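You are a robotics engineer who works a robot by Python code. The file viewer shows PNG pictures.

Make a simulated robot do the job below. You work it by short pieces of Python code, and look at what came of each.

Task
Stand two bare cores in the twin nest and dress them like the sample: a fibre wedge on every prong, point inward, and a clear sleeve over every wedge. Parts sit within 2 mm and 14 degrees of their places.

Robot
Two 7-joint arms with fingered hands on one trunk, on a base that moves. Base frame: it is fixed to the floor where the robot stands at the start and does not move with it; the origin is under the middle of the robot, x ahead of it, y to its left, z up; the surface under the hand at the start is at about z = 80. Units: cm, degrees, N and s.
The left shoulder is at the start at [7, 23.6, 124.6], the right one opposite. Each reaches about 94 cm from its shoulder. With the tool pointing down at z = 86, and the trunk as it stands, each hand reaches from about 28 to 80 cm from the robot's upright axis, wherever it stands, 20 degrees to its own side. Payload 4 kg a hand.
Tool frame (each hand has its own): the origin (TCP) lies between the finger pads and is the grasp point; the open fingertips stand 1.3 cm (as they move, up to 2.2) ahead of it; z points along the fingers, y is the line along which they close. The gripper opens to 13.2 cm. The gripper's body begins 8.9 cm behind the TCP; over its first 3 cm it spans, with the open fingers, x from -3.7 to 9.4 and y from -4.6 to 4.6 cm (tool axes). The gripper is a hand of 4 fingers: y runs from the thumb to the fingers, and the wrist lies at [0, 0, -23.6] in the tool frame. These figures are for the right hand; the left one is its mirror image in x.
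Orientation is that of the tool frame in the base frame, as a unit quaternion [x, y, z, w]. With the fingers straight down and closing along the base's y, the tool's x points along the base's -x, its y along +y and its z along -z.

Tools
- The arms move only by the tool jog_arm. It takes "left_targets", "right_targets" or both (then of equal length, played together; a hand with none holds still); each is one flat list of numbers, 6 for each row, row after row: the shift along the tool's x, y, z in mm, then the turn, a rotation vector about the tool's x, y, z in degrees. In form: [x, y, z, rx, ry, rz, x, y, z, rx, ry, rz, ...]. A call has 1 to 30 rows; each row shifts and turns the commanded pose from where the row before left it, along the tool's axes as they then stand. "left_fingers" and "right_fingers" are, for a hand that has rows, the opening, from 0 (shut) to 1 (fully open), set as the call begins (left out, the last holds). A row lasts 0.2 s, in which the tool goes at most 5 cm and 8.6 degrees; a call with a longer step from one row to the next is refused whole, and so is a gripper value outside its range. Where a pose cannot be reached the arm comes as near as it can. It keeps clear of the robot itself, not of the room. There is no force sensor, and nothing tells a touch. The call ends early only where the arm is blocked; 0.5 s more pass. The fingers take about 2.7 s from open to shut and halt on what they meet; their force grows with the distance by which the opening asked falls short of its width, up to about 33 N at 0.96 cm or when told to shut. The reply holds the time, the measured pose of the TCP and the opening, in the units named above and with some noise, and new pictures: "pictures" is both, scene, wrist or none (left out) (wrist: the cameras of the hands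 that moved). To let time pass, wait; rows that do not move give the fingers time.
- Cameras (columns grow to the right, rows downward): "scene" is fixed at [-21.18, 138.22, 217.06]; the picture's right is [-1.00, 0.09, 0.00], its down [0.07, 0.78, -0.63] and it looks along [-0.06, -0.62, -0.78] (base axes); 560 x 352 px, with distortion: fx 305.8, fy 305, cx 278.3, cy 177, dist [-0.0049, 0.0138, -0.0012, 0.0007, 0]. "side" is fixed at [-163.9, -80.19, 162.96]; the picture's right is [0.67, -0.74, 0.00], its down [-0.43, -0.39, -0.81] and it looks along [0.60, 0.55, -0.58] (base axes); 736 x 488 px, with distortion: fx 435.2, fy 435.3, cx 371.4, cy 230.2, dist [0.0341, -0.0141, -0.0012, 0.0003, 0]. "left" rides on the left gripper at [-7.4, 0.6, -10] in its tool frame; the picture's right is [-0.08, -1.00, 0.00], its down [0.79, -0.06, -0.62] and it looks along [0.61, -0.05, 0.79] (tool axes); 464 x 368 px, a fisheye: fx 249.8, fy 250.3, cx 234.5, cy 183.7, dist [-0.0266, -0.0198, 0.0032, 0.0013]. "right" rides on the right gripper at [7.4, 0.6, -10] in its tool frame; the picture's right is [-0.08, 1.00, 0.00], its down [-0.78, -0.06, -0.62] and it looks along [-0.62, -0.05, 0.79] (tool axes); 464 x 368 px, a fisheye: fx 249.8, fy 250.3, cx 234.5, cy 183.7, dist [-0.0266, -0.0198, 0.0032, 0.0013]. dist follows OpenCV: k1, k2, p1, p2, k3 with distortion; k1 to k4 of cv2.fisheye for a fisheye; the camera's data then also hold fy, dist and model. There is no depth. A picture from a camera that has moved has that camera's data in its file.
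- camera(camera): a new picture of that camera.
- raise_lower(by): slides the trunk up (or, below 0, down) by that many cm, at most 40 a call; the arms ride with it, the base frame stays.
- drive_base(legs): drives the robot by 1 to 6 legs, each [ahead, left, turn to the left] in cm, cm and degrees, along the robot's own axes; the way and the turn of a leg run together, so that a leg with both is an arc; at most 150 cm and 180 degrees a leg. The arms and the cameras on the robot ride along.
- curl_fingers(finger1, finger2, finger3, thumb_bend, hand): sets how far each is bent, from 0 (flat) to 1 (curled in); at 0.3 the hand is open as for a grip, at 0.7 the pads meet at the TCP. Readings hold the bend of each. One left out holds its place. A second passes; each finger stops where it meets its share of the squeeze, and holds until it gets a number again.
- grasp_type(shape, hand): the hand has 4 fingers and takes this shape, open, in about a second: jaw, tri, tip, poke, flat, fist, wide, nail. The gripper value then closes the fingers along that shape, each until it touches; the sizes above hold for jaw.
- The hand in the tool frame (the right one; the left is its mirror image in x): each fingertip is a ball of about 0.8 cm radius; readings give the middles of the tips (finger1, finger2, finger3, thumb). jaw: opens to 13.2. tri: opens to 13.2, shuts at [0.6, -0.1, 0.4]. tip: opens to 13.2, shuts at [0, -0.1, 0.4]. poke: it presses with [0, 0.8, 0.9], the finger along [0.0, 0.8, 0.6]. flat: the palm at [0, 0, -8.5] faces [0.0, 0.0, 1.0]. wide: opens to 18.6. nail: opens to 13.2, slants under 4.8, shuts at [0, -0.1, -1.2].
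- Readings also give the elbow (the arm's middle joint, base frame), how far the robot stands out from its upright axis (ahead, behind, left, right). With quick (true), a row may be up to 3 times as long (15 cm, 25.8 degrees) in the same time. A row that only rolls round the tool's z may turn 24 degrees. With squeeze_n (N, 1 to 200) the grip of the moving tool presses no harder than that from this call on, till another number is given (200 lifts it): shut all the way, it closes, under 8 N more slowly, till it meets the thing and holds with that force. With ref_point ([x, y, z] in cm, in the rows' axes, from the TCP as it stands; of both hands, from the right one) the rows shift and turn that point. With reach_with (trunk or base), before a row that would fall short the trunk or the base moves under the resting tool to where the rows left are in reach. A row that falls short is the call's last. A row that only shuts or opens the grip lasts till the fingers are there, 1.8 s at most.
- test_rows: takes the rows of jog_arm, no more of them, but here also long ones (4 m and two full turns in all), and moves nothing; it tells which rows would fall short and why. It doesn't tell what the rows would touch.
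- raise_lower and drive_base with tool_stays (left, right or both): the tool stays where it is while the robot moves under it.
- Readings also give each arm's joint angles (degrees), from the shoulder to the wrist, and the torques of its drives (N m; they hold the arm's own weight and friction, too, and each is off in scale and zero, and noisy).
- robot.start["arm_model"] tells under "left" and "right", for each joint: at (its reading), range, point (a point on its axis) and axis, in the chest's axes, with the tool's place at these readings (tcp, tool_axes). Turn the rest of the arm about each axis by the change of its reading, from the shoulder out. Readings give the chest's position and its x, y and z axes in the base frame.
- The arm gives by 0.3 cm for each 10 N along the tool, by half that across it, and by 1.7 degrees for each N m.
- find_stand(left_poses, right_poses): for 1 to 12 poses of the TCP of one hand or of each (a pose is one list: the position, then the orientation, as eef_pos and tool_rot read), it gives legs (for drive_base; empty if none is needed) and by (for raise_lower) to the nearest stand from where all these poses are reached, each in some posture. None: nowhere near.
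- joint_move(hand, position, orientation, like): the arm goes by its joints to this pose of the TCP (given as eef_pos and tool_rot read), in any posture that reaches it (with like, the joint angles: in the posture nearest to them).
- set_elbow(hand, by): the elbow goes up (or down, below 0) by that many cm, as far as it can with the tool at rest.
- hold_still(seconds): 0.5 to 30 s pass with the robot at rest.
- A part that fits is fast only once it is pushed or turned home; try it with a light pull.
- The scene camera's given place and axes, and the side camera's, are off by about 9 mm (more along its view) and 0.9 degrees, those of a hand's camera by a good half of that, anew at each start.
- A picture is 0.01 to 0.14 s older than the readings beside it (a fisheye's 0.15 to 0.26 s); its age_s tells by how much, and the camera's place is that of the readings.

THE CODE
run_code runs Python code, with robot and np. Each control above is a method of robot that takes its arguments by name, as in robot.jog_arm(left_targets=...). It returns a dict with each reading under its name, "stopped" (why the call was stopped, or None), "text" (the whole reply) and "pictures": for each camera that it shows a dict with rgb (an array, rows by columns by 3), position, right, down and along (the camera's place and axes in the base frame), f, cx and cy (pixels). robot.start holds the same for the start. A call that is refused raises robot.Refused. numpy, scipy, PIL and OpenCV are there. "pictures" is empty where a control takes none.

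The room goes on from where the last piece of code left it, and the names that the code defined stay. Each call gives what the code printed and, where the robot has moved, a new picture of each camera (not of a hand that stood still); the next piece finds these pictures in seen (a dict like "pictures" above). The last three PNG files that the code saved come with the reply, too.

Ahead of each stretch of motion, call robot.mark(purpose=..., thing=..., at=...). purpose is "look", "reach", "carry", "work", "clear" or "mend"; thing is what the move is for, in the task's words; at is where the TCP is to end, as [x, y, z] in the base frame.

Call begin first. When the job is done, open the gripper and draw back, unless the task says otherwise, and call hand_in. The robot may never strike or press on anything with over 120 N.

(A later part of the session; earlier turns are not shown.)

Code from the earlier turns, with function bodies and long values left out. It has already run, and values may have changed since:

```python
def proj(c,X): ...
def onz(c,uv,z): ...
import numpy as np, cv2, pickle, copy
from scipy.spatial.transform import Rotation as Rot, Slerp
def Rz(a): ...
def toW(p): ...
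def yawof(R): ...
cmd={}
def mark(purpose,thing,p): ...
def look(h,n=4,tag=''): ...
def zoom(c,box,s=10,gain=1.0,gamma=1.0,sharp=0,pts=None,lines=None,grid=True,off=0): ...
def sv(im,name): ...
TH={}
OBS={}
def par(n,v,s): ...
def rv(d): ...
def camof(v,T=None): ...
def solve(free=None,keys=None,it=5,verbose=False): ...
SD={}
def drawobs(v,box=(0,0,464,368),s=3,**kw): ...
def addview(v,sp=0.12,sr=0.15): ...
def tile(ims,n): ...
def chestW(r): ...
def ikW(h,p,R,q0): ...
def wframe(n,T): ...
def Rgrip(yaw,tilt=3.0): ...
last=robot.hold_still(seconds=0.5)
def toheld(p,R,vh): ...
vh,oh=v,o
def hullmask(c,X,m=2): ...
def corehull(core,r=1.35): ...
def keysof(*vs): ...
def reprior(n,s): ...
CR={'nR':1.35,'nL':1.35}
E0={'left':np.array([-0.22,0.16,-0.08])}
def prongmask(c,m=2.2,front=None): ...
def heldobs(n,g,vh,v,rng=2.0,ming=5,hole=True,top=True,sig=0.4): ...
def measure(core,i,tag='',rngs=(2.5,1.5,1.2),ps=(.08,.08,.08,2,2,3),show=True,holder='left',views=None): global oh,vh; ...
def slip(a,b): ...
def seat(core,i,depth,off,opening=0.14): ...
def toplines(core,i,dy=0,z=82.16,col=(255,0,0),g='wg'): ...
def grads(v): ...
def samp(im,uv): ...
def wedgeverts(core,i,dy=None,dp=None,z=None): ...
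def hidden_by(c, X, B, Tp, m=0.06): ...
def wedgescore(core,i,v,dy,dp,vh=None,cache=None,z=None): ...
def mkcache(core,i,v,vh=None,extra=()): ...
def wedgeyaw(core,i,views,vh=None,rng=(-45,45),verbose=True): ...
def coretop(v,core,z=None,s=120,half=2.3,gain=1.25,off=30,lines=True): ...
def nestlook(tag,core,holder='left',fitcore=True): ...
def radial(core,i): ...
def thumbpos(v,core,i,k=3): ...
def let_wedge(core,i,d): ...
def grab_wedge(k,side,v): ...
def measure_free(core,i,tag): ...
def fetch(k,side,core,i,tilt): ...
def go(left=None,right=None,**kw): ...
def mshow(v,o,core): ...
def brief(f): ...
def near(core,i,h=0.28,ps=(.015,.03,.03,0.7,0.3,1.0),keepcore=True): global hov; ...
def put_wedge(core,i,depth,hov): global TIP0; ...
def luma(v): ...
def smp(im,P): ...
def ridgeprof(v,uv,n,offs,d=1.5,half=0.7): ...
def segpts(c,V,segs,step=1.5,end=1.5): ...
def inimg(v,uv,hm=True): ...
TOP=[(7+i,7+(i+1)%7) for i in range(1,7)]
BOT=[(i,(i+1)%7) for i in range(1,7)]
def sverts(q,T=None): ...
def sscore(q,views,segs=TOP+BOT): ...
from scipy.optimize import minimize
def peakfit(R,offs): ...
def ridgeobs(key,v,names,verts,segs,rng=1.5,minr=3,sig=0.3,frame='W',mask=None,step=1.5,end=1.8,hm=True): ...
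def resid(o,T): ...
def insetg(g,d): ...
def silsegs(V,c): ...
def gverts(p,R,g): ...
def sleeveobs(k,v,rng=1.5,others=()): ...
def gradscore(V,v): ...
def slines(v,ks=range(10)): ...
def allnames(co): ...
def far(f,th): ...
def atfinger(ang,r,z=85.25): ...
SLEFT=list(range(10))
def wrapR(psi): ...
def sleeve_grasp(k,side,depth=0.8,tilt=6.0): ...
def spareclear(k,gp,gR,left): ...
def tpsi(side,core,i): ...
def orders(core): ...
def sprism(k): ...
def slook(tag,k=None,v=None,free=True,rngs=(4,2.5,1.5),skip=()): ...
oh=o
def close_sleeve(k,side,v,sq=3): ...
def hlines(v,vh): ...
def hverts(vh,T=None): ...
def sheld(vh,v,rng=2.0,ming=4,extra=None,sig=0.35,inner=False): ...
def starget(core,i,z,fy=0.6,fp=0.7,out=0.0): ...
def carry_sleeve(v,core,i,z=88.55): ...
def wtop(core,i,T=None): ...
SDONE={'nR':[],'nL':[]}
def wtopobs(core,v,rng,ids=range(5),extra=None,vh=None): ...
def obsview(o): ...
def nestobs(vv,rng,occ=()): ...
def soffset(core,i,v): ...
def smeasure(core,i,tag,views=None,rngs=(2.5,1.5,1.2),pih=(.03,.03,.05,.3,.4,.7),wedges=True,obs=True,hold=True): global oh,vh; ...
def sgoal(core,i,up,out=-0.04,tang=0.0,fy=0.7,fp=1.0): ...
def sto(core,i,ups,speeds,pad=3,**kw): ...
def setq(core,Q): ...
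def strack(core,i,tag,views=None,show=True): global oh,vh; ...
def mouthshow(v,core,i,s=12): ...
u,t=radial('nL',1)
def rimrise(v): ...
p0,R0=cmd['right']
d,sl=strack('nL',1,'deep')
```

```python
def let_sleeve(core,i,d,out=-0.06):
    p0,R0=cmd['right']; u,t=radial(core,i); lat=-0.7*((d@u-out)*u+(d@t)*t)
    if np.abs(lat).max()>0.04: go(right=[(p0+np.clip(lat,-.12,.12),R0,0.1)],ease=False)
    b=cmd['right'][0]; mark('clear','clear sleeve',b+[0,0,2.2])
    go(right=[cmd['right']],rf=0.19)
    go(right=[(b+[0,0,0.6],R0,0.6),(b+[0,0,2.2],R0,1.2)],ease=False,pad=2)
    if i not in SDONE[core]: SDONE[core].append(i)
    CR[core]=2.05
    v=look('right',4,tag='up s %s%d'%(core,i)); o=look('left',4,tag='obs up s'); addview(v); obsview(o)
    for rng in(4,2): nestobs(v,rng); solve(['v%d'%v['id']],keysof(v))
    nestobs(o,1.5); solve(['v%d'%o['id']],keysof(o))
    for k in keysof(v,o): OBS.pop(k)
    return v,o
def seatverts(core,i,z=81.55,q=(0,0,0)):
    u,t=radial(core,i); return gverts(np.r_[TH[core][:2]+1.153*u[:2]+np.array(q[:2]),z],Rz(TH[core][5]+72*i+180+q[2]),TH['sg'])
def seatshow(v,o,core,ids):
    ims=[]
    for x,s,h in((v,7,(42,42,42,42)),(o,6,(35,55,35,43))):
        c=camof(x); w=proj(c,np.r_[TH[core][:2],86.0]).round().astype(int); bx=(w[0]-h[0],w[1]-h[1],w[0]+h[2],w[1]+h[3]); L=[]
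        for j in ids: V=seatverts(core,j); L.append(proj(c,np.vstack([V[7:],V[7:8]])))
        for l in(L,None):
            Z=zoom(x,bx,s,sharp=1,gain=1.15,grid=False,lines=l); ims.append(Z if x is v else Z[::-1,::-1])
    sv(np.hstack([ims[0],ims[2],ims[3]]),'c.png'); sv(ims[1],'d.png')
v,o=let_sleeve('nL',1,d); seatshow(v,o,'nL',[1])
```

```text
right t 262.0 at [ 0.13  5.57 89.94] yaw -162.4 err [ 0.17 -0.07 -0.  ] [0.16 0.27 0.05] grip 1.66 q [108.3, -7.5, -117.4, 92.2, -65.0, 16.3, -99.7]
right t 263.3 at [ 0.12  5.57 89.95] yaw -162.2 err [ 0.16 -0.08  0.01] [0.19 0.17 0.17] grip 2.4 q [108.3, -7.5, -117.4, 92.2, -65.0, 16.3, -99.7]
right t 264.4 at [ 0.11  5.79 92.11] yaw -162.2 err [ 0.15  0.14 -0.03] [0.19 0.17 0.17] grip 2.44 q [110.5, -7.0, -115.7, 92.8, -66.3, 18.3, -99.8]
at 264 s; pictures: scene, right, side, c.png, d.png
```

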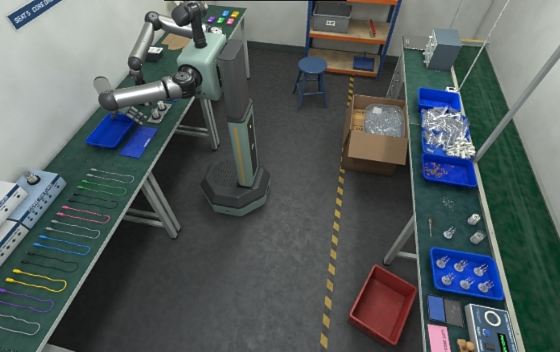

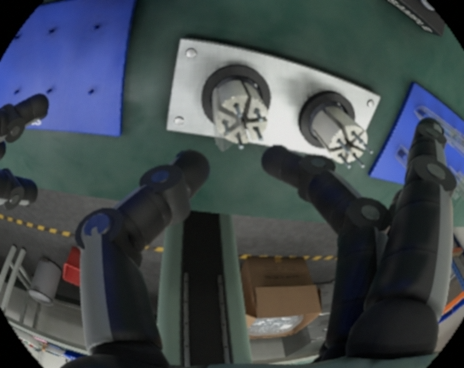

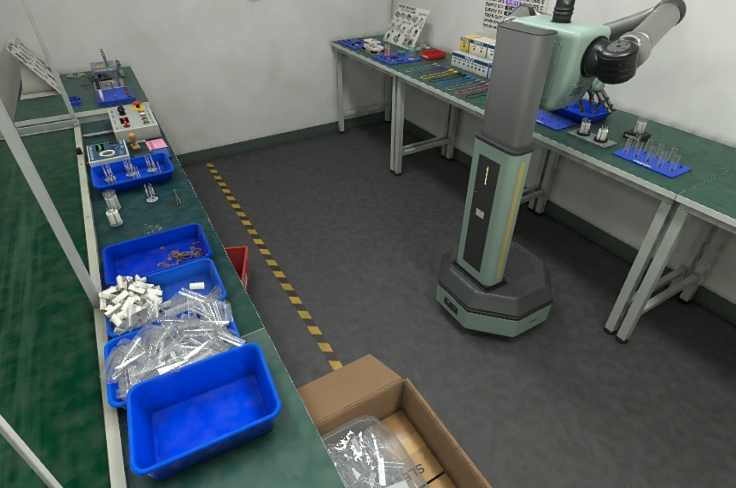

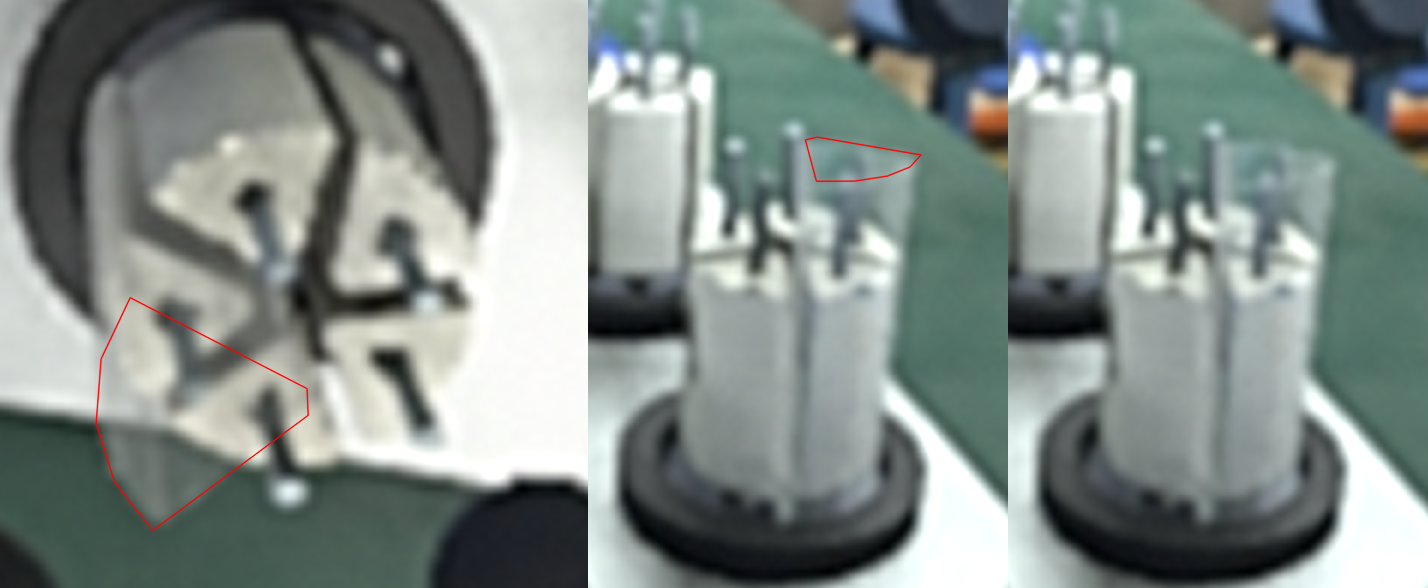

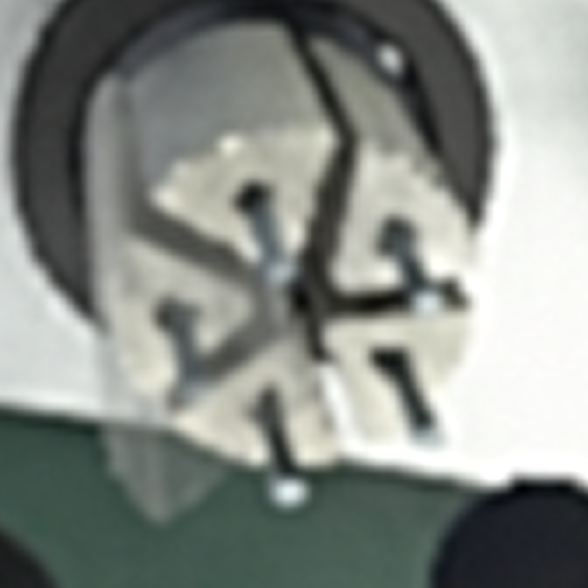

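```python
import cv2
def nearedge(c,V,m=1.5):
    h=cv2.convexHull(proj(c,V).astype(np.float32)); return lambda uv:np.array([abs(cv2.pointPolygonTest(h,(float(a),float(b)),True))<m for a,b in uv],bool)
_wtopobs=globals().get('_wtopobs',wtopobs)
def wtopobs(core,v,rng,ids=range(5),extra=None,vh=None):
    c=camof(v); M=[nearedge(c,seatverts(core,j),1.3) for j in SDONE[core]]+([nearedge(c,hverts(vh),1.5)] if vh is not None and HELD else [])
    def ex(X,uv,c):
        m=extra(X,uv,c) if extra else np.zeros(len(uv),bool)
        for f in M: m=m|f(uv)
        return m
    return _wtopobs(core,v,rng,[j for j in ids if j not in SDONE[core]],ex,vh)
HELD=False
def to_sleeve(k,side):
    gp,gR,psi=sleeve_grasp(k,side); p0,R0=cmd['right']; hv=gp-E0['right']+[0,0,2.8]; sc=spareclear(k,gp,gR,SLEFT); print(k,'psi %.0f'%psi,'spare',sc); assert sc[0]>0.3
    y0=wrapR(yawof(R0)); S_=Slerp([0,1],Rot.from_matrix([R0,gR])); assert abs(psi-y0)<170; Ri=lambda t:S_(t).as_matrix()
    d=hv[:2]-p0[:2]; D=np.linalg.norm(d); u=d/D; mark('reach','clear sleeve',gp)
    go(right=[(np.r_[p0[:2]+2.0*u,max(p0[2],91.5)],Ri(0.6*2/D),2.5),(np.r_[hv[:2]-2.5*u,91.0],Ri(0.93),4.5),(hv,gR,2.0)],rf=0.23,pad=2)
    reprior(k,[.03,.03,1.5]); return slook('pre '+k,k)
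def grab_sleeve(k,side,v):
    global HELD
    close_sleeve(k,side,v); w=last['right_grip_width']; j=int(k[1]); vg=slook('grip '+k,None,skip=(j,))
    q=toheld(*wframe(k,TH),vg); print('expected in hand',q); par('ih',q,[.1,.2,.04,3,3,4]); par('sq',[1.0],0.001)
    for kk in keysof(vg,v): OBS.pop(kk)
    TH['ih'][1]=0.5*(TH['ih'][1]+(-0.68 if side=='F' else -0.85))
    SLEFT.remove(j); om=[hullmask(camof(vg),sprism(i),1.5) for i in SLEFT]
    def ex(X,uv,c):
        m=np.zeros(len(uv),bool)
        for f in om: m|=f(uv)
        return m
    for rng in(4.5,3,1.5,1.2): n=sheld(vg,vg,rng,2.5,extra=ex); solve(['ih'],keysof(vg),it=4)
    rr=np.concatenate([resid(OBS[kk],TH) for kk in keysof(vg)]); print('ih',TH['ih'],SD['ih'].round(2),n,'rms %.2f'%np.sqrt(np.minimum(rr**2,2).mean()))
    sv(drawobs(vg,(190,90,280,210),6,sharp=1,gain=1.4),'g.png')
    for kk in keysof(vg): OBS.pop(kk)
    assert 1.3<w<2.1; HELD=True; return vg
def sidestep(core,i):
    a=(i+1)%5 in SDONE[core]; b=(i-1)%5 in SDONE[core]
    return (0.38 if a or b else 0.0),0.08*(b-a)
def starget(core,i,z):
    out,tang=sidestep(core,i); return sgoal(core,i,z-TH['zw'][0],out=out,tang=tang)
def sfetch(k,side,core,i):
    v=to_sleeve(k,side); vg=grab_sleeve(k,side,v); carry_sleeve(vg,core,i,88.85)
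    return smeasure(core,i,'hover s %s%d'%(core,i),pih=(.05,.06,.04,.6,.6,1.0))
ENR=np.array([-0.08,0.02,-0.09]); TH['nL'][[0,1,5]]=[0.06,4.65,34.8]
d,rot=sfetch('s4','F','nL',0)
```

```text
s4 psi 140 spare (np.float64(10.51), 's3')
right t 268.1 at [ -1.39 -37.33  90.03] yaw 140.2 err [-0.16  0.08  0.14] [ 0.17  0.31 -0.13] grip 2.98 q [117.6, 55.5, -133.7, 112.5, -71.5, 6.9, -88.8]
pre s4 n 350 rms 0.26 view [-0.12  -0.012 -0.046  0.034  0.095 -0.005] sd [0.01 0.01 0.01 0.03 0.05 0.02] cmderr [-0.227  0.155  0.144] [ 0.189  0.557 -0.071] [ -1.261 -37.354 231.675]
psi 141.7 e [-0.189  0.109  0.071] spare (np.float64(10.6), 's3')
right t 269.6 at [ -1.26 -37.67  86.85] yaw 141.5 err [-0.12 -0.12 -0.07] [-0.03  0.01 -0.21] grip 2.98 q [112.7, 55.8, -133.1, 111.2, -68.9, 2.7, -90.8]
right t 270.7 at [ -1.25 -37.69  86.87] yaw 141.5 err [-0.1  -0.13 -0.05] [ 0.04 -0.24 -0.2 ] grip 1.56 q [112.7, 55.8, -133.1, 111.2, -68.9, 2.7, -90.8]
tips [[2.31, 9.73, -0.66], [-0.01, 1.33, 0.5], [-2.28, 9.78, -0.66], [0.04, -1.77, 0.33]]
grip s4 n 261 rms 0.29 view [-0.008 -0.093  0.144  0.103  0.061 -0.001] sd [0.   0.01 0.01 0.03 0.04 0.03] cmderr [-0.161 -0.084 -0.102] [ 0.045  0.045 -0.19 ] 
expected in hand [ 0.177 -0.877 -6.089 -5.855 -0.325 90.158]
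ih [ 0.15  -0.579 -5.974 -4.96  -0.272 93.965] [0.01 0.   0.03 0.07 0.17 0.37] (np.int64(46), np.int64(35), np.int64(46)) rms 0.22
right t 275.4 at [ 1.27  5.01 94.94] yaw 119.9 err [-0.17 -0.29 -0.  ] [ 0.08 -0.01 -0.05] grip 0.89 q [110.5, -3.4, -113.2, 88.4, -68.8, 25.1, -29.4]
yaw 119.95611456306644
hover s nL0 ih [ 0.107 -0.463 -5.986 -4.273 -0.054 93.644] sd [0.03 0.01 0.03 0.22 0.35 0.69] core [ 0.071  4.688 34.674] zw 86.187 rms 0.36 0.51 0.29 cmderr [-0.148 -0.165 -0.019]
   wedges [[-0.01, 0.04, -1.67], [0.03, -0.01, 0.3], [-0.08, -0.01, -1.03], [-0.08, 0.03, 0.98], [-0.06, -0.01, 3.53]]
   sleeve foot against wedge top: out 0.062 tang -0.263 up 2.732 | lean -0.0 0.6 | yaw -1.0 (wedge -1.7)
at 276 s; pictures: scene, right, side, g.png, m.png
```

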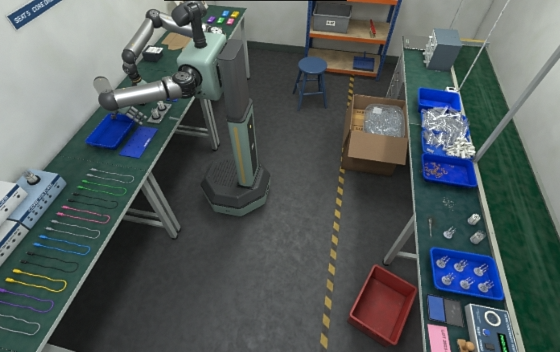

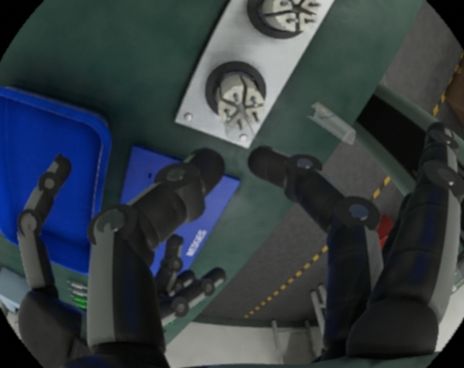

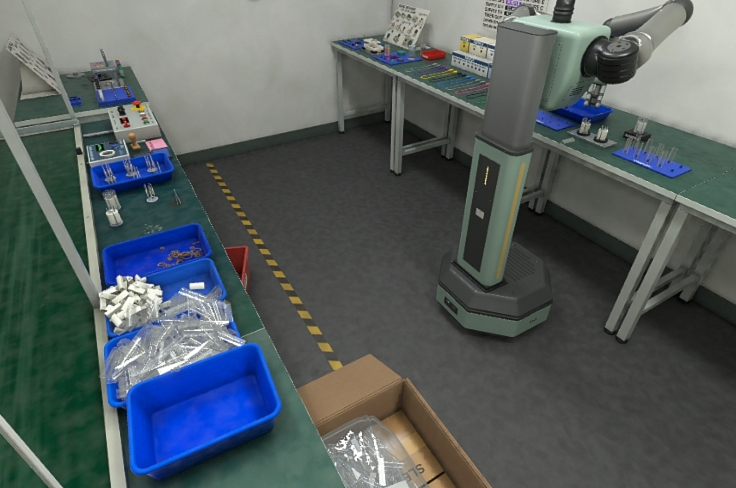

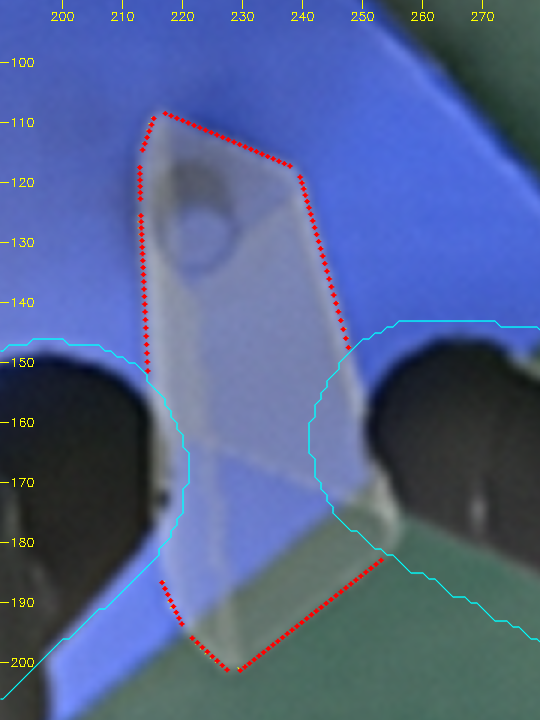

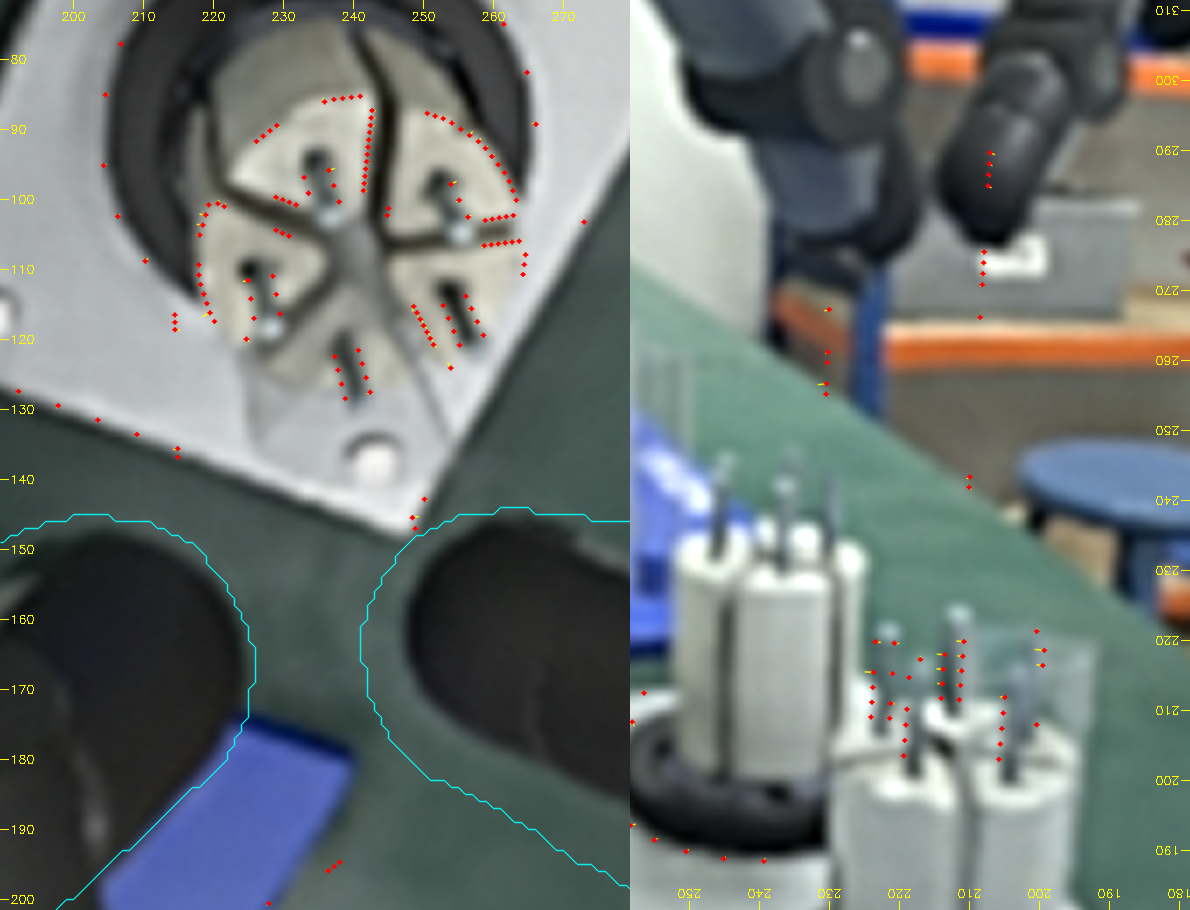

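```python
HELD=False; vdrop=vh; odrop=oh
c=camof(vh)
for uv in((312,108),(352,135),(332,122)): print(onz(c,np.array(uv,float),80.8))
sv(zoom(vh,(285,80,385,165),12,sharp=1,gain=1.4),'a.png')
sv(zoom(oh,(100,120,260,260),8,sharp=1,gain=1.2)[::-1,::-1],'b.png')
```

```text
[[-8.306  2.957 80.8  ]]
[[-15.042   3.284  80.8  ]]
[[-11.484   3.203  80.8  ]]
at 276 s; pictures: a.png, b.png
```

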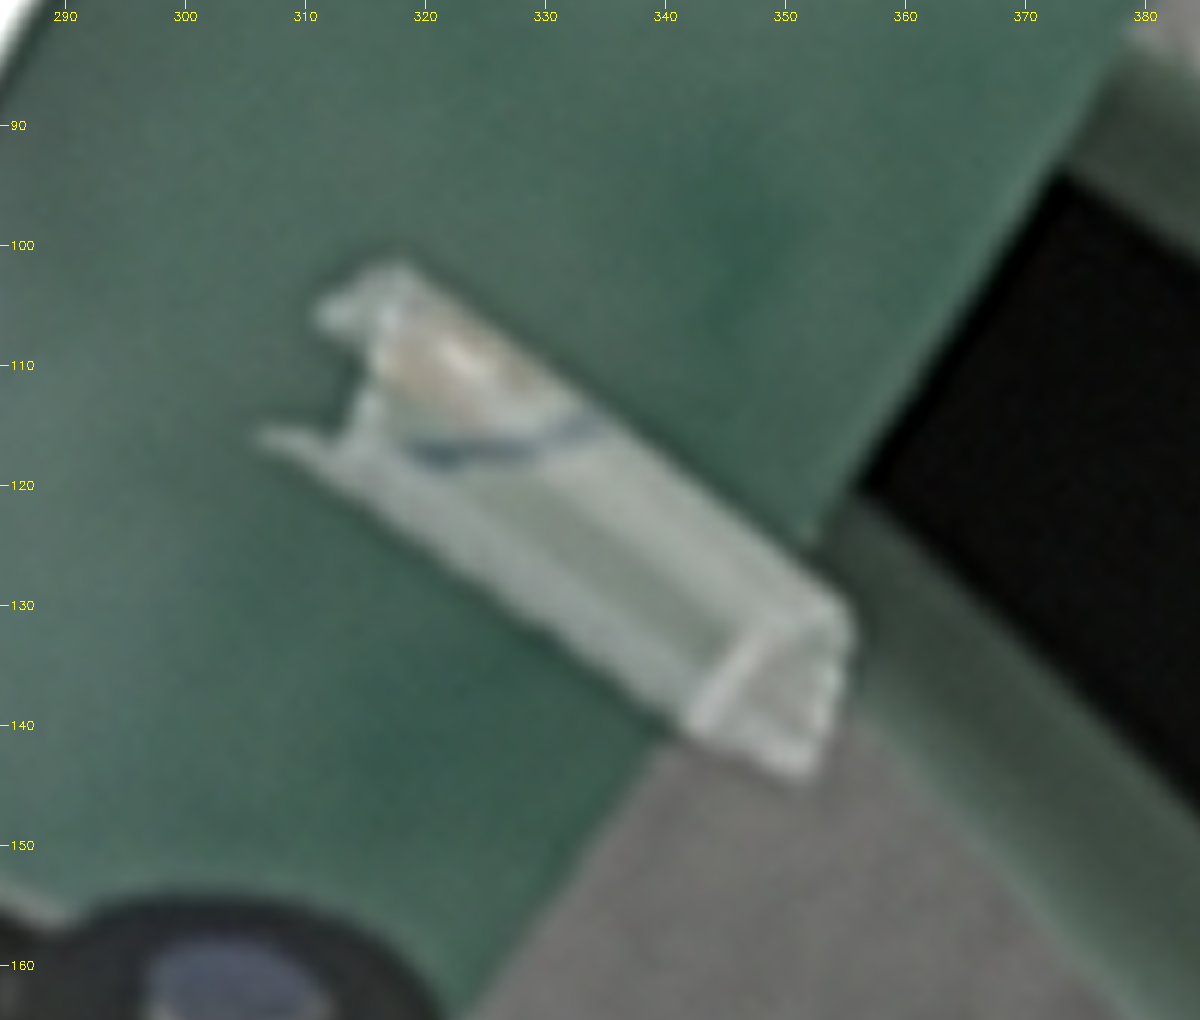

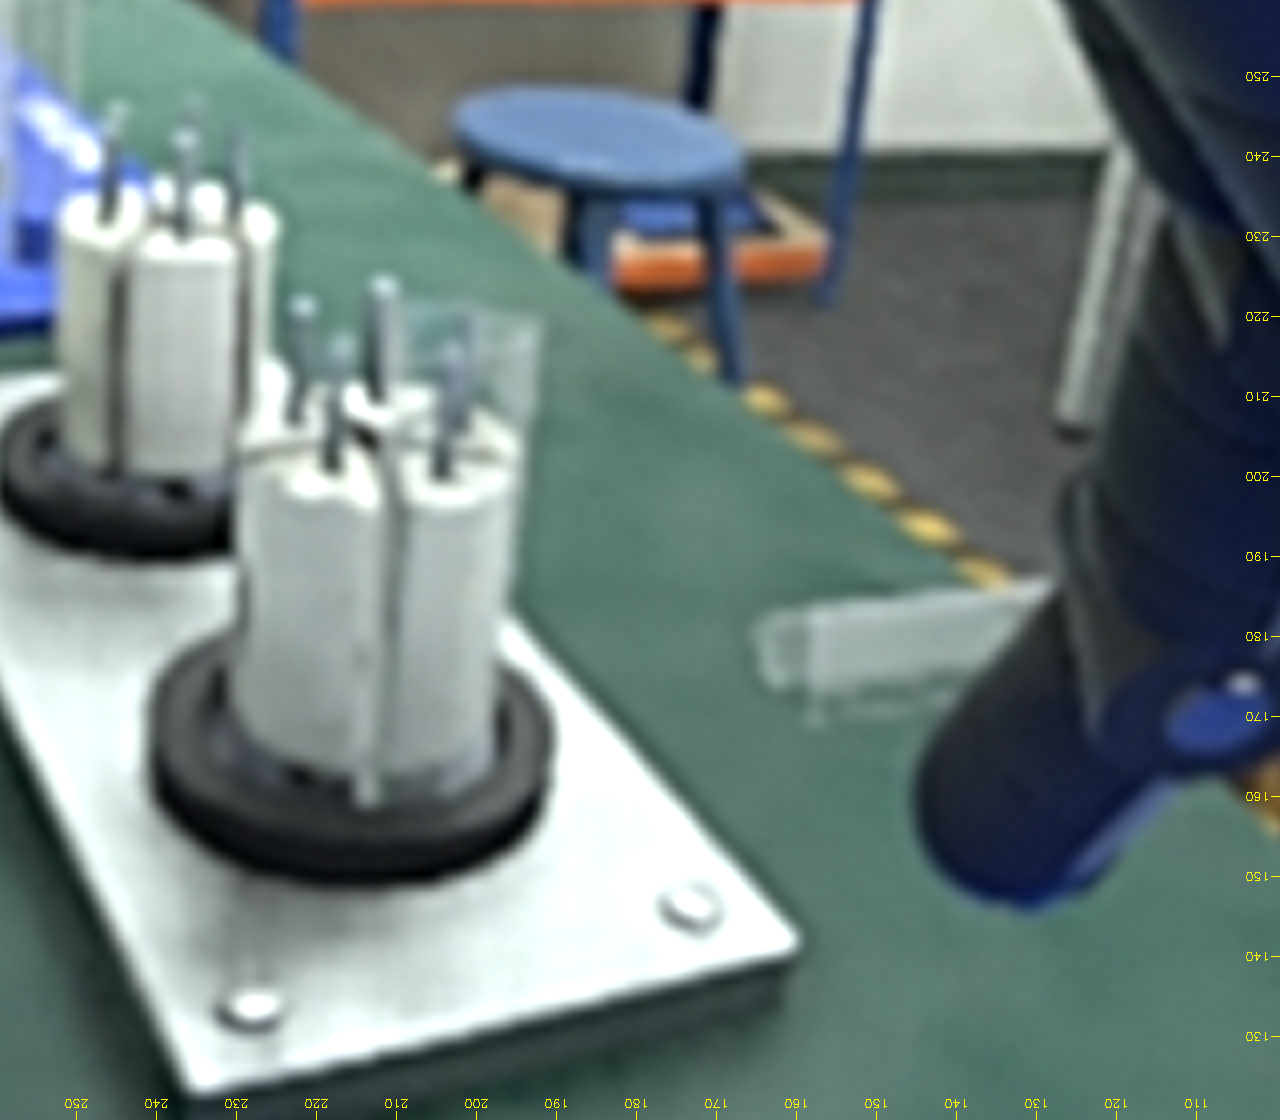

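```python
v=vdrop; o=odrop; c=camof(v)
print('bench edge',[onz(c,np.array(uv,float),80.0)[0].round(2).tolist() for uv in((378,84),(365,104),(353,123),(338,143),(324,164))])
print('robot axis',toW(np.array([0,0,80.])) if callable(toW) else None, [k for k in last if 'chest' in k or 'base' in k or 'stand' in k]); print(chestW(last) if True else '')
def lyingframe(q):
    # q: x,y of the middle, heading of the axis, roll of the apex (0 = up), resting on the bench
    ax=Rz(q[2])[:,0]; sd=Rz(q[2])[:,1]; a=np.radians(q[3]); X=np.cos(a)*np.array([0,0,1.])+np.sin(a)*sd; R=np.c_[X,np.cross(ax,X),ax]
    V=gverts(np.zeros(3),R,TH['sg']); return np.r_[q[:2],80.0-V[:,2].min()]-ax*TH['sg'][4]/2,R
def lverts(q): return gverts(*lyingframe(q),TH['sg'])
def lscore(q,views):
    V=lverts(q); s=0;n=0
    for v in views:
        c=camof(v); A,Bb,F,X,uv,nr=segpts(c,V,silsegs(V,c),1.0,1.0); ok=inimg(v,uv); ctr=proj(c,V).mean(0); nr=nr*np.sign(((uv-ctr)*nr).sum(1))[:,None]; im=luma(v)
        s+=np.clip(smp(im,uv-0.8*nr)-smp(im,uv+1.2*nr),-10,50)[ok].sum(); n+=ok.sum()
    return s/n
outs=[]
for roll in(0,125,-125,60,-60,180):
    best=None
    for y_ in(2.8,3.2,3.6):
        x0=np.array([-11.5,y_,178/10,roll/30]); r=minimize(lambda x:-lscore(x*[1,1,10,30],[v,o]),x0,method='Nelder-Mead',options=dict(initial_simplex=np.vstack([x0,x0+0.2*np.eye(4)]),xatol=.005,fatol=.01))
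        if best is None or r.fun<best.fun: best=r
    outs.append(best.x*[1,1,10,30]); print(roll,outs[-1].round(2),'%.1f'%-best.fun)
ims=[]
for q in outs[:3]:
    V=lverts(q); E=TOP+BOT+[(7,8),(0,1),(0,7),(1,8),(2,9),(6,13)]
    ims.append(zoom(v,(298,95,364,150),8,sharp=1,gain=1.4,grid=False,lines=[proj(c,V[[a,b]]) for a,b in E]))
for q in outs[:3]:
    V=lverts(q); ims.append(zoom(o,(112,155,178,200),8,sharp=1,gain=1.3,grid=False,lines=[proj(camof(o),V[[a,b]]) for a,b in E])[::-1,::-1])
sv(tile(ims,3),'a.png')
```

```text
bench edge [[-14.76, -3.98, 80.0], [-14.7, -0.86, 80.0], [-14.76, 2.03, 80.0], [-14.58, 5.25, 80.0], [-14.71, 8.62, 80.0]]
robot axis [-50.004  15.768  80.   ] ['stands out', 'chest position', 'chest axes']
(array([-45.745,  -0.429, 124.48 ]), array([[ 1.   ,  0.007,  0.004],
       [-0.007,  1.   ,  0.001],
       [-0.004, -0.001,  1.   ]]))
0 [-11.68   3.54 176.18 -21.84] 24.4
125 [-12.56   3.17 175.84 139.73] 19.5
-125 [ -11.69    3.56  176.79 -137.34] 21.3
60 [-11.47   3.25 175.76  81.7 ] 20.9
-60 [-11.62   3.25 175.64 -60.01] 19.2
180 [-11.69   3.55 176.59 221.52] 21.3
at 276 s; pictures: a.png
```

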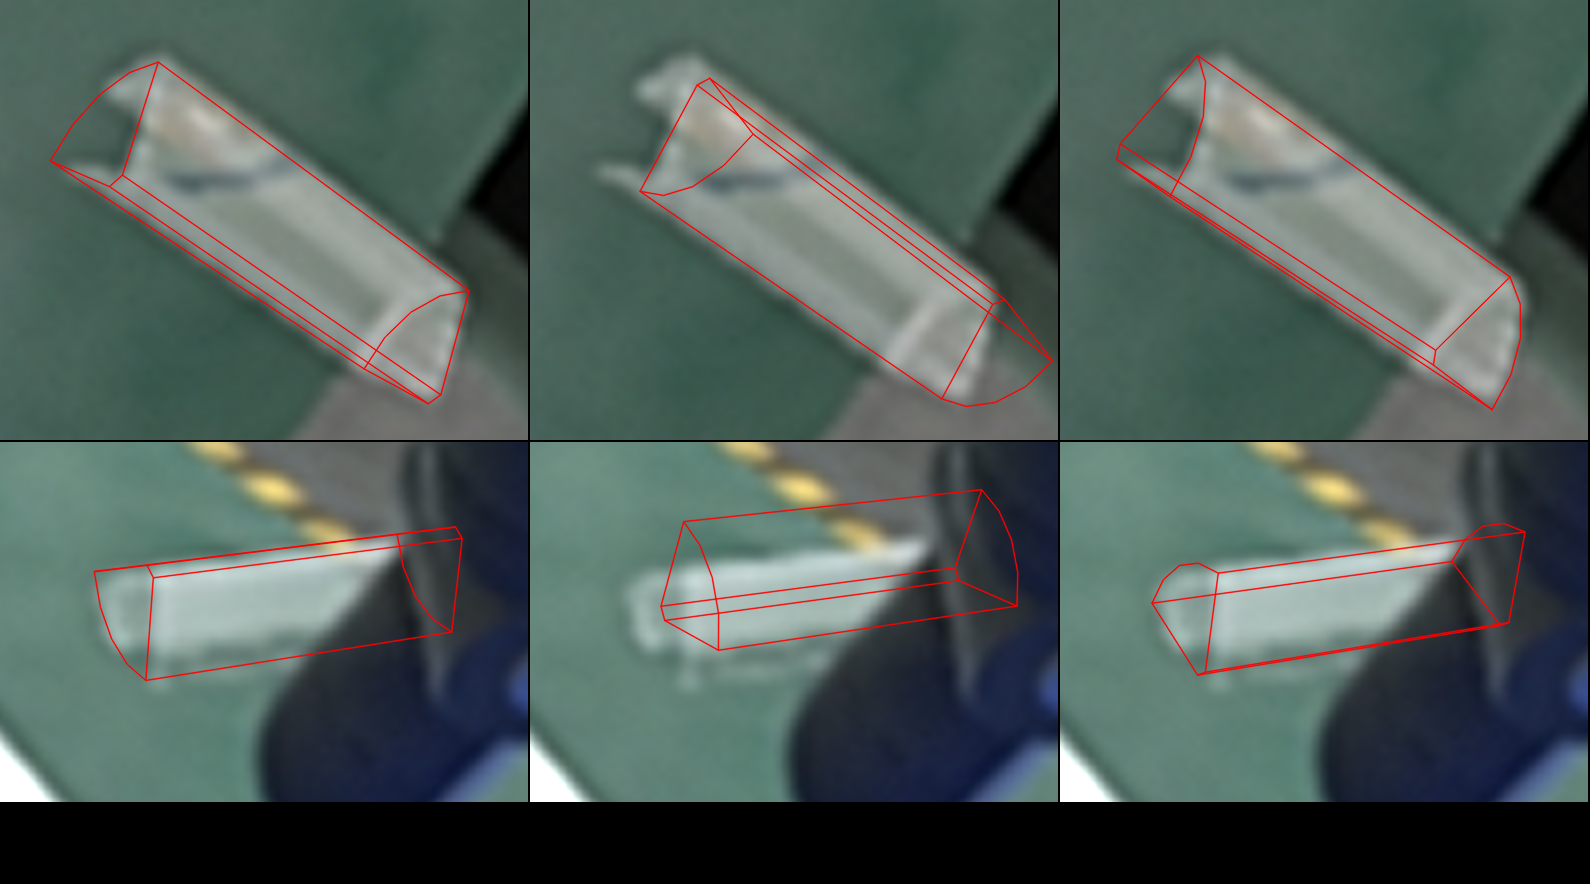

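```python
robot.hold_still(seconds=1.5)
v=look('right',6,tag='dropped'); o=look('left',6,tag='obs dropped'); addview(v); obsview(o)
for rng in(4,2): nestobs(v,rng); solve(['v%d'%v['id']],keysof(v))
nestobs(o,1.5); solve(['v%d'%o['id']],keysof(o))
for k in keysof(v,o): OBS.pop(k)
ims=[zoom(x,(298,92,364,150),10,sharp=1,gain=1.4,grid=False) for x in(vdrop,v)]+[zoom(x,(112,155,178,200),10,sharp=1,gain=1.3,grid=False)[::-1,::-1] for x in(odrop,o)]
sv(tile(ims,2),'a.png'); vdrop,odrop=v,o
```

```text
at 277 s; pictures: scene, side, a.png
```

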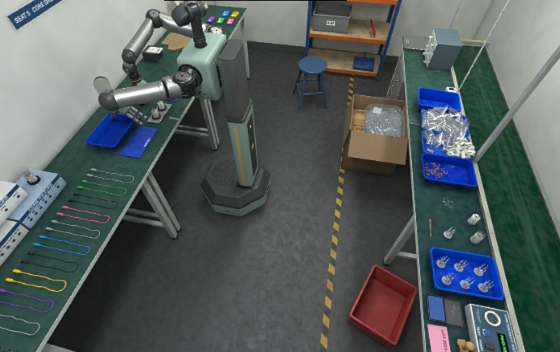

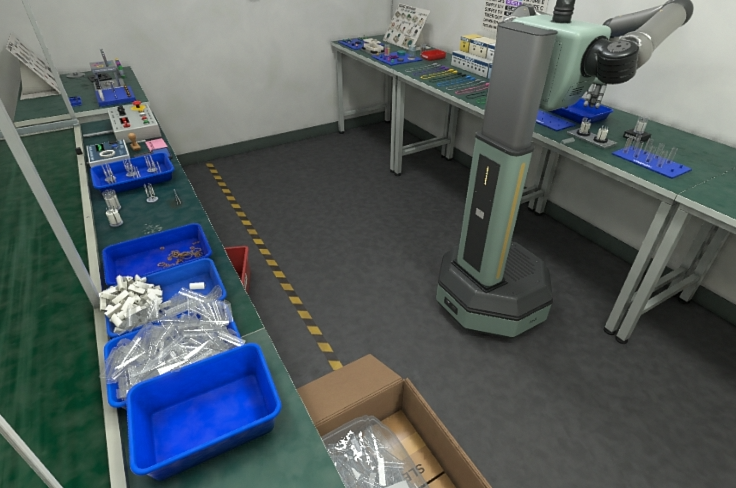

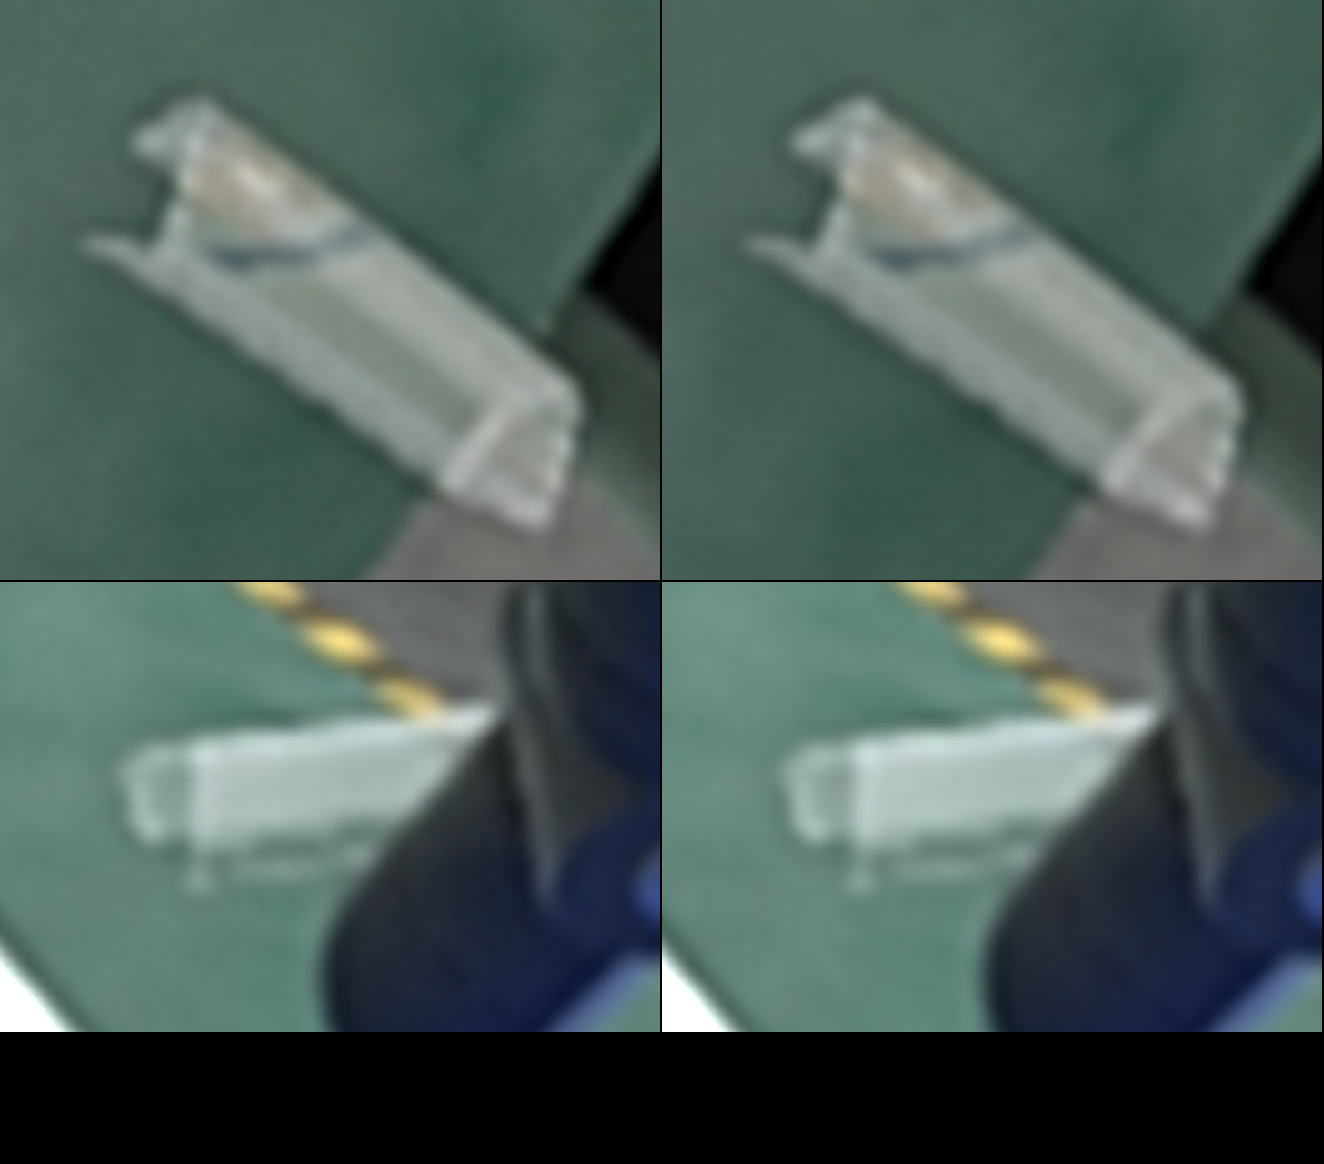

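```python
def lyingframe(q):
    ax=Rz(q[2])[:,0]; sd=Rz(q[2])[:,1]; a=np.radians(q[3]); X=np.cos(a)*np.array([0,0,1.])+np.sin(a)*sd; R=np.c_[X,np.cross(ax,X),ax]
    V=gverts(np.zeros(3),R,TH['sg'])[[0,1,2,4,6]]; return np.r_[q[:2],(q[4] if len(q)>4 else 80.0)-V[:,2].min()]-ax*TH['sg'][4]/2,R
def fitlying(x0,views,free=(0,1,2,3,4)):
    sc=np.array([1,1,10,30,1.]); x0=np.array(x0,float); fr=list(free)
    def f(y):
        x=x0.copy(); x[fr]=y*sc[fr]; return -lscore(x,views)+((x[4]-80)/0.06)**2*0.5
    y0=x0[fr]/sc[fr]; r=minimize(f,y0,method='Nelder-Mead',options=dict(initial_simplex=np.vstack([y0,y0+0.08*np.eye(len(fr))]),xatol=.003,fatol=.005)); x=x0.copy(); x[fr]=r.x*sc[fr]; return x,-r.fun
QL,s_=fitlying([-11.68,3.54,176.2,-18,80],[vdrop,odrop]); print(QL.round(2),s_); print(lverts(QL).round(2)[[0,1,2,4,6,7,9,13]])
def lying_grasp(q,fromtop=1.0,tilt=-1.0,h=1.62):
    p,R=lyingframe(q); V=lverts(q); ax=R[:,2]; left=np.cross([0,0,1.],-ax)      # p is the +x end, which becomes the top
    s=lambda X:(X-p)@left
    Vc=V[:7]; iC=min((2,6),key=lambda i:s(Vc[i])); iB=8-iC; iA=max((0,1),key=lambda i:s(Vc[i]))
    f=(80.99-Vc[iB][2])/(Vc[iA][2]-Vc[iB][2]); yT=s(Vc[iB])*(1-f)+s(Vc[iA])*f+0.84; yF=s(Vc[iC])-0.74
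    gR=Rgrip(wrapR(q[2]),tilt); P=p+ax*fromtop+left*(yT+yF)/2; P[2]=80+h
    P[:2]-=(gR@np.array([0,-0.2,0.4]))[:2]; print('corner height %.2f tip distance %.2f'%(Vc[iC][2]-80,yT-yF)); return P,gR
gp,gR=lying_grasp(QL); print(gp,yawof(gR))
qq=np.array(last['right_joint angles'],float)
for t_ in np.linspace(0,1,6): qq,err=ikW('right',cmd['right'][0]*(1-t_)+gp*t_,Rgrip(120+56*t_,0),qq)
print('grasp',qq.round(),err)
# held with the +x end on top: sleeve frame with z toward that end
p,R=lyingframe(QL); pf=p+R[:,2]*TH['sg'][4]; Rf=np.c_[R[:,0],-R[:,1],-R[:,2]]
ph=gR.T@(pf-gp); Rh=gR.T@Rf
for up in(2.6,-2.0):
    sp,sR=sgoal('nR',0,up); Rt=sR@Rh.T; pt=sp-Rt@ph; print(up,pt.round(2),Rt.round(2).tolist())
    if up>0:
        S_=Slerp([0,1],Rot.from_matrix([gR,Rt]))
        for t_ in np.linspace(0,1,7): qq,err=ikW('right',gp*(1-t_)+pt*t_,S_(t_).as_matrix(),qq); print('  ',qq.round(),round(err,4))
    else: print(ikW('right',pt,Rt,qq))
```

```text
[-11.78   3.54 175.77 -20.2   79.98] 25.90577707414026
[[ -8.42   3.5   81.75]
 [ -8.4    3.74  81.66]
 [ -8.37   4.19  79.98]
 [ -8.46   3.    80.  ]
 [ -8.53   2.07  80.76]
 [-15.11   4.    81.75]
 [-15.06   4.69  79.98]
 [-15.22   2.56  80.76]]
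corner height 0.76 tip distance 3.44
[-9.468  2.912 81.62 ] 175.77104679925196
grasp [  95.    0. -117.  109.  -63.   -4.  -70.] 1.5562759717977033e-05
2.6 [ 0.69 -4.85 94.5 ] [[0.0, 0.58, 0.81], [-0.0, -0.81, 0.58], [1.0, -0.0, 0.0]]
   [  95.    2. -117.  109.  -62.   -5.  -71.] 0.0
   [  97.    4. -118.  121.  -63.  -23.  -68.] 0.0
   [  98.    5. -121.  130.  -65.  -43.  -66.] 0.0
   [  95.    7. -125.  135.  -70.  -65.  -65.] 0.0001
   [  98.    3. -139.  136.  -63.  -86.  -65.] 0.0001
   [  94.    2. -147.  132.  -68. -108.  -60.] 0.0001
   [  94.    5. -147.  130.  -72. -115.  -61.] 3.0694
-2.0 [ 0.69 -4.85 89.9 ] [[0.0, 0.58, 0.81], [-0.0, -0.81, 0.58], [1.0, -0.0, 0.0]]
(array([  87.464,    3.753, -147.   ,  122.837,  -74.874, -115.   ,  -58.812]), np.float64(3.9348294928408842))
at 277 s; pictures: none, as the robot has not moved
```

```python
def ikpath(q,P,n=6,dz=0,show=True):
    for (a,Ra),(b,Rb) in zip(P[:-1],P[1:]):
        S_=Slerp([0,1],Rot.from_matrix([Ra,Rb])); worst=0
        for t_ in np.linspace(0,1,n)[1:]: q,err=ikW('right',a*(1-t_)+b*t_+[0,0,dz],S_(t_).as_matrix(),q); worst=max(worst,err)
        if show: print('    ',q.round(),round(worst,3))
    return q
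q0=np.array(last['right_joint angles'],float); print('elbow',toW(np.array(last['right_elbow'])) if 'right_elbow' in last else [k for k in last if 'elbow' in k])
for dz in(8,14):
    print('A trunk down',dz); T_=[]
    for up in(2.6,-2.0): sp,sR=sgoal('nR',0,up); Rt=sR@Rh.T; T_.append((sp-Rt@ph,Rt))
    ikpath(q0,[cmd['right'],(gp,gR)]+T_,dz=dz)
p,R=lyingframe(QL); ax=R[:,2]; left=np.cross([0,0,1.],-ax)
for lean in(35,45,55):
    gB=rv(-lean*left)@Rgrip(QL[2],0); PB=p+ax*(TH['sg'][4]-1.0); PB[2]=81.3
    phB=gB.T@(p-PB); RhB=gB.T@R
    print('B lean',lean,gB[:,2].round(2),gB[:,0].round(2)); qg=ikpath(q0,[cmd['right'],(PB+[0,0,4],gB),(PB,gB)])
    for core,i in(('nR',1),('nR',0),('nL',0)):
        T_=[]
        for up in(2.6,-2.0): sp,sR=sgoal(core,i,up); Rt=sR@RhB.T; T_.append((sp-Rt@phB,Rt))
        print('  ->',core,i,'heading %.0f'%np.degrees(np.arctan2(Rt[1,2],Rt[0,2])),'turn %.0f'%np.degrees(Rot.from_matrix(Rt@gB.T).magnitude())); ikpath(qg,[(PB,gB),(PB+[4,0,6],gB)]+T_,n=12)
```

```text
elbow [ -6.216 -19.323 135.47 ]
A trunk down 8
     [ 108.    2. -114.  116.  -60.    6.  -65.] 0.0
     [ 106.    6. -147.  140.  -68. -115.  -62.] 1.323
     [  99.    6. -147.  134.  -70. -115.  -62.] 2.367
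A trunk down 14
     [ 117.    4. -111.  119.  -59.   14.  -62.] 0.0
     [ 107.   17. -137.  144.  -84. -115.  -58.] 3.586
     [ 108.    7. -147.  141.  -68. -115.  -62.] 0.984
B lean 35 [ 0.57 -0.04 -0.82] [ 0.82 -0.06  0.57]
     [ 100.  -23. -119.  126.  -84.  -28.  -25.] 2.147
     [  92.  -23. -125.  120.  -84.  -34.  -27.] 2.197
  -> nR 1 heading 63 turn 134
     [ 104.  -23. -119.  123.  -84.  -25.  -27.] 2.048
     [ 39.  57. -55. 131. -40. -18. -20.] 0.0
     [ 29.  54. -51. 126. -37. -18. -30.] 0.0
  -> nR 0 heading -6 turn 179
     [ 104.  -23. -119.  123.  -84.  -25.  -27.] 2.048
     [ 119.  -23. -137.  139.  -84.  -47. -172.] 6.772
     [ 111.  -23. -143.  134.  -84.  -53. -172.] 7.308
  -> nL 0 heading 13 turn 168
     [ 104.  -23. -119.  123.  -84.  -25.  -27.] 2.048
     [ 115.  -22. -127.  125.  -80.  -46.  143.] 0.0
     [ 105.  -23. -132.  120.  -83.  -52.  143.] 0.0
B lean 45 [ 0.71 -0.05 -0.71] [ 0.71 -0.05  0.71]
     [ 100.  -23. -122.  127.  -84.  -32.  -23.] 5.093
     [  92.  -23. -127.  121.  -84.  -39.  -26.] 5.128
  -> nR 1 heading 63 turn 134
     [ 104.  -23. -121.  125.  -84.  -30.  -25.] 4.964
     [ 63.  54. -75. 131. -47. -19.  -4.] 1.34
     [ 51.  53. -70. 127. -44. -22. -14.] 0.0
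  -> nR 0 heading -6 turn 179
     [ 104.  -23. -121.  125.  -84.  -30.  -25.] 4.964
     [ 119.  -23. -136.  140.  -84.  -45. -172.] 7.123
     [ 111.  -23. -142.  135.  -84.  -51. -172.] 7.407
  -> nL 0 heading 13 turn 168
     [ 104.  -23. -121.  125.  -84.  -30.  -25.] 4.964
     [ 115.  -10. -121.  124.  -70.  -38.  123.] 2.506
     [ 105.  -10. -123.  120.  -73.  -45.  120.] 0.0
B lean 55 [ 0.82 -0.06 -0.57] [ 0.57 -0.04  0.82]
     [ 100.  -23. -124.  128.  -84.  -37.  -23.] 8.066
     [  91.  -23. -130.  121.  -84.  -44.  -26.] 8.088
  -> nR 1 heading 63 turn 134
     [ 105.  -23. -124.  126.  -84.  -35.  -24.] 7.9
     [ 83.  47. -91. 128. -53. -16.  10.] 4.449
     [ 73.  47. -87. 125. -52. -21.   2.] 0.0
  -> nR 0 heading -6 turn 179
     [ 105.  -23. -124.  126.  -84.  -35.  -24.] 7.9
     [ 119.  -23. -134.  141.  -84.  -44. -172.] 8.683
     [ 111.  -23. -140.  137.  -84.  -50. -172.] 8.72
  -> nL 0 heading 13 turn 168
     [ 105.  -23. -124.  126.  -84.  -35.  -24.] 7.9
     [ 114.   -3. -117.  121.  -65.  -26.  109.] 5.646
     [ 105.   -3. -118.  118.  -67.  -33.  107.] 0.0
at 277 s; pictures: none, as the robot has not moved
```

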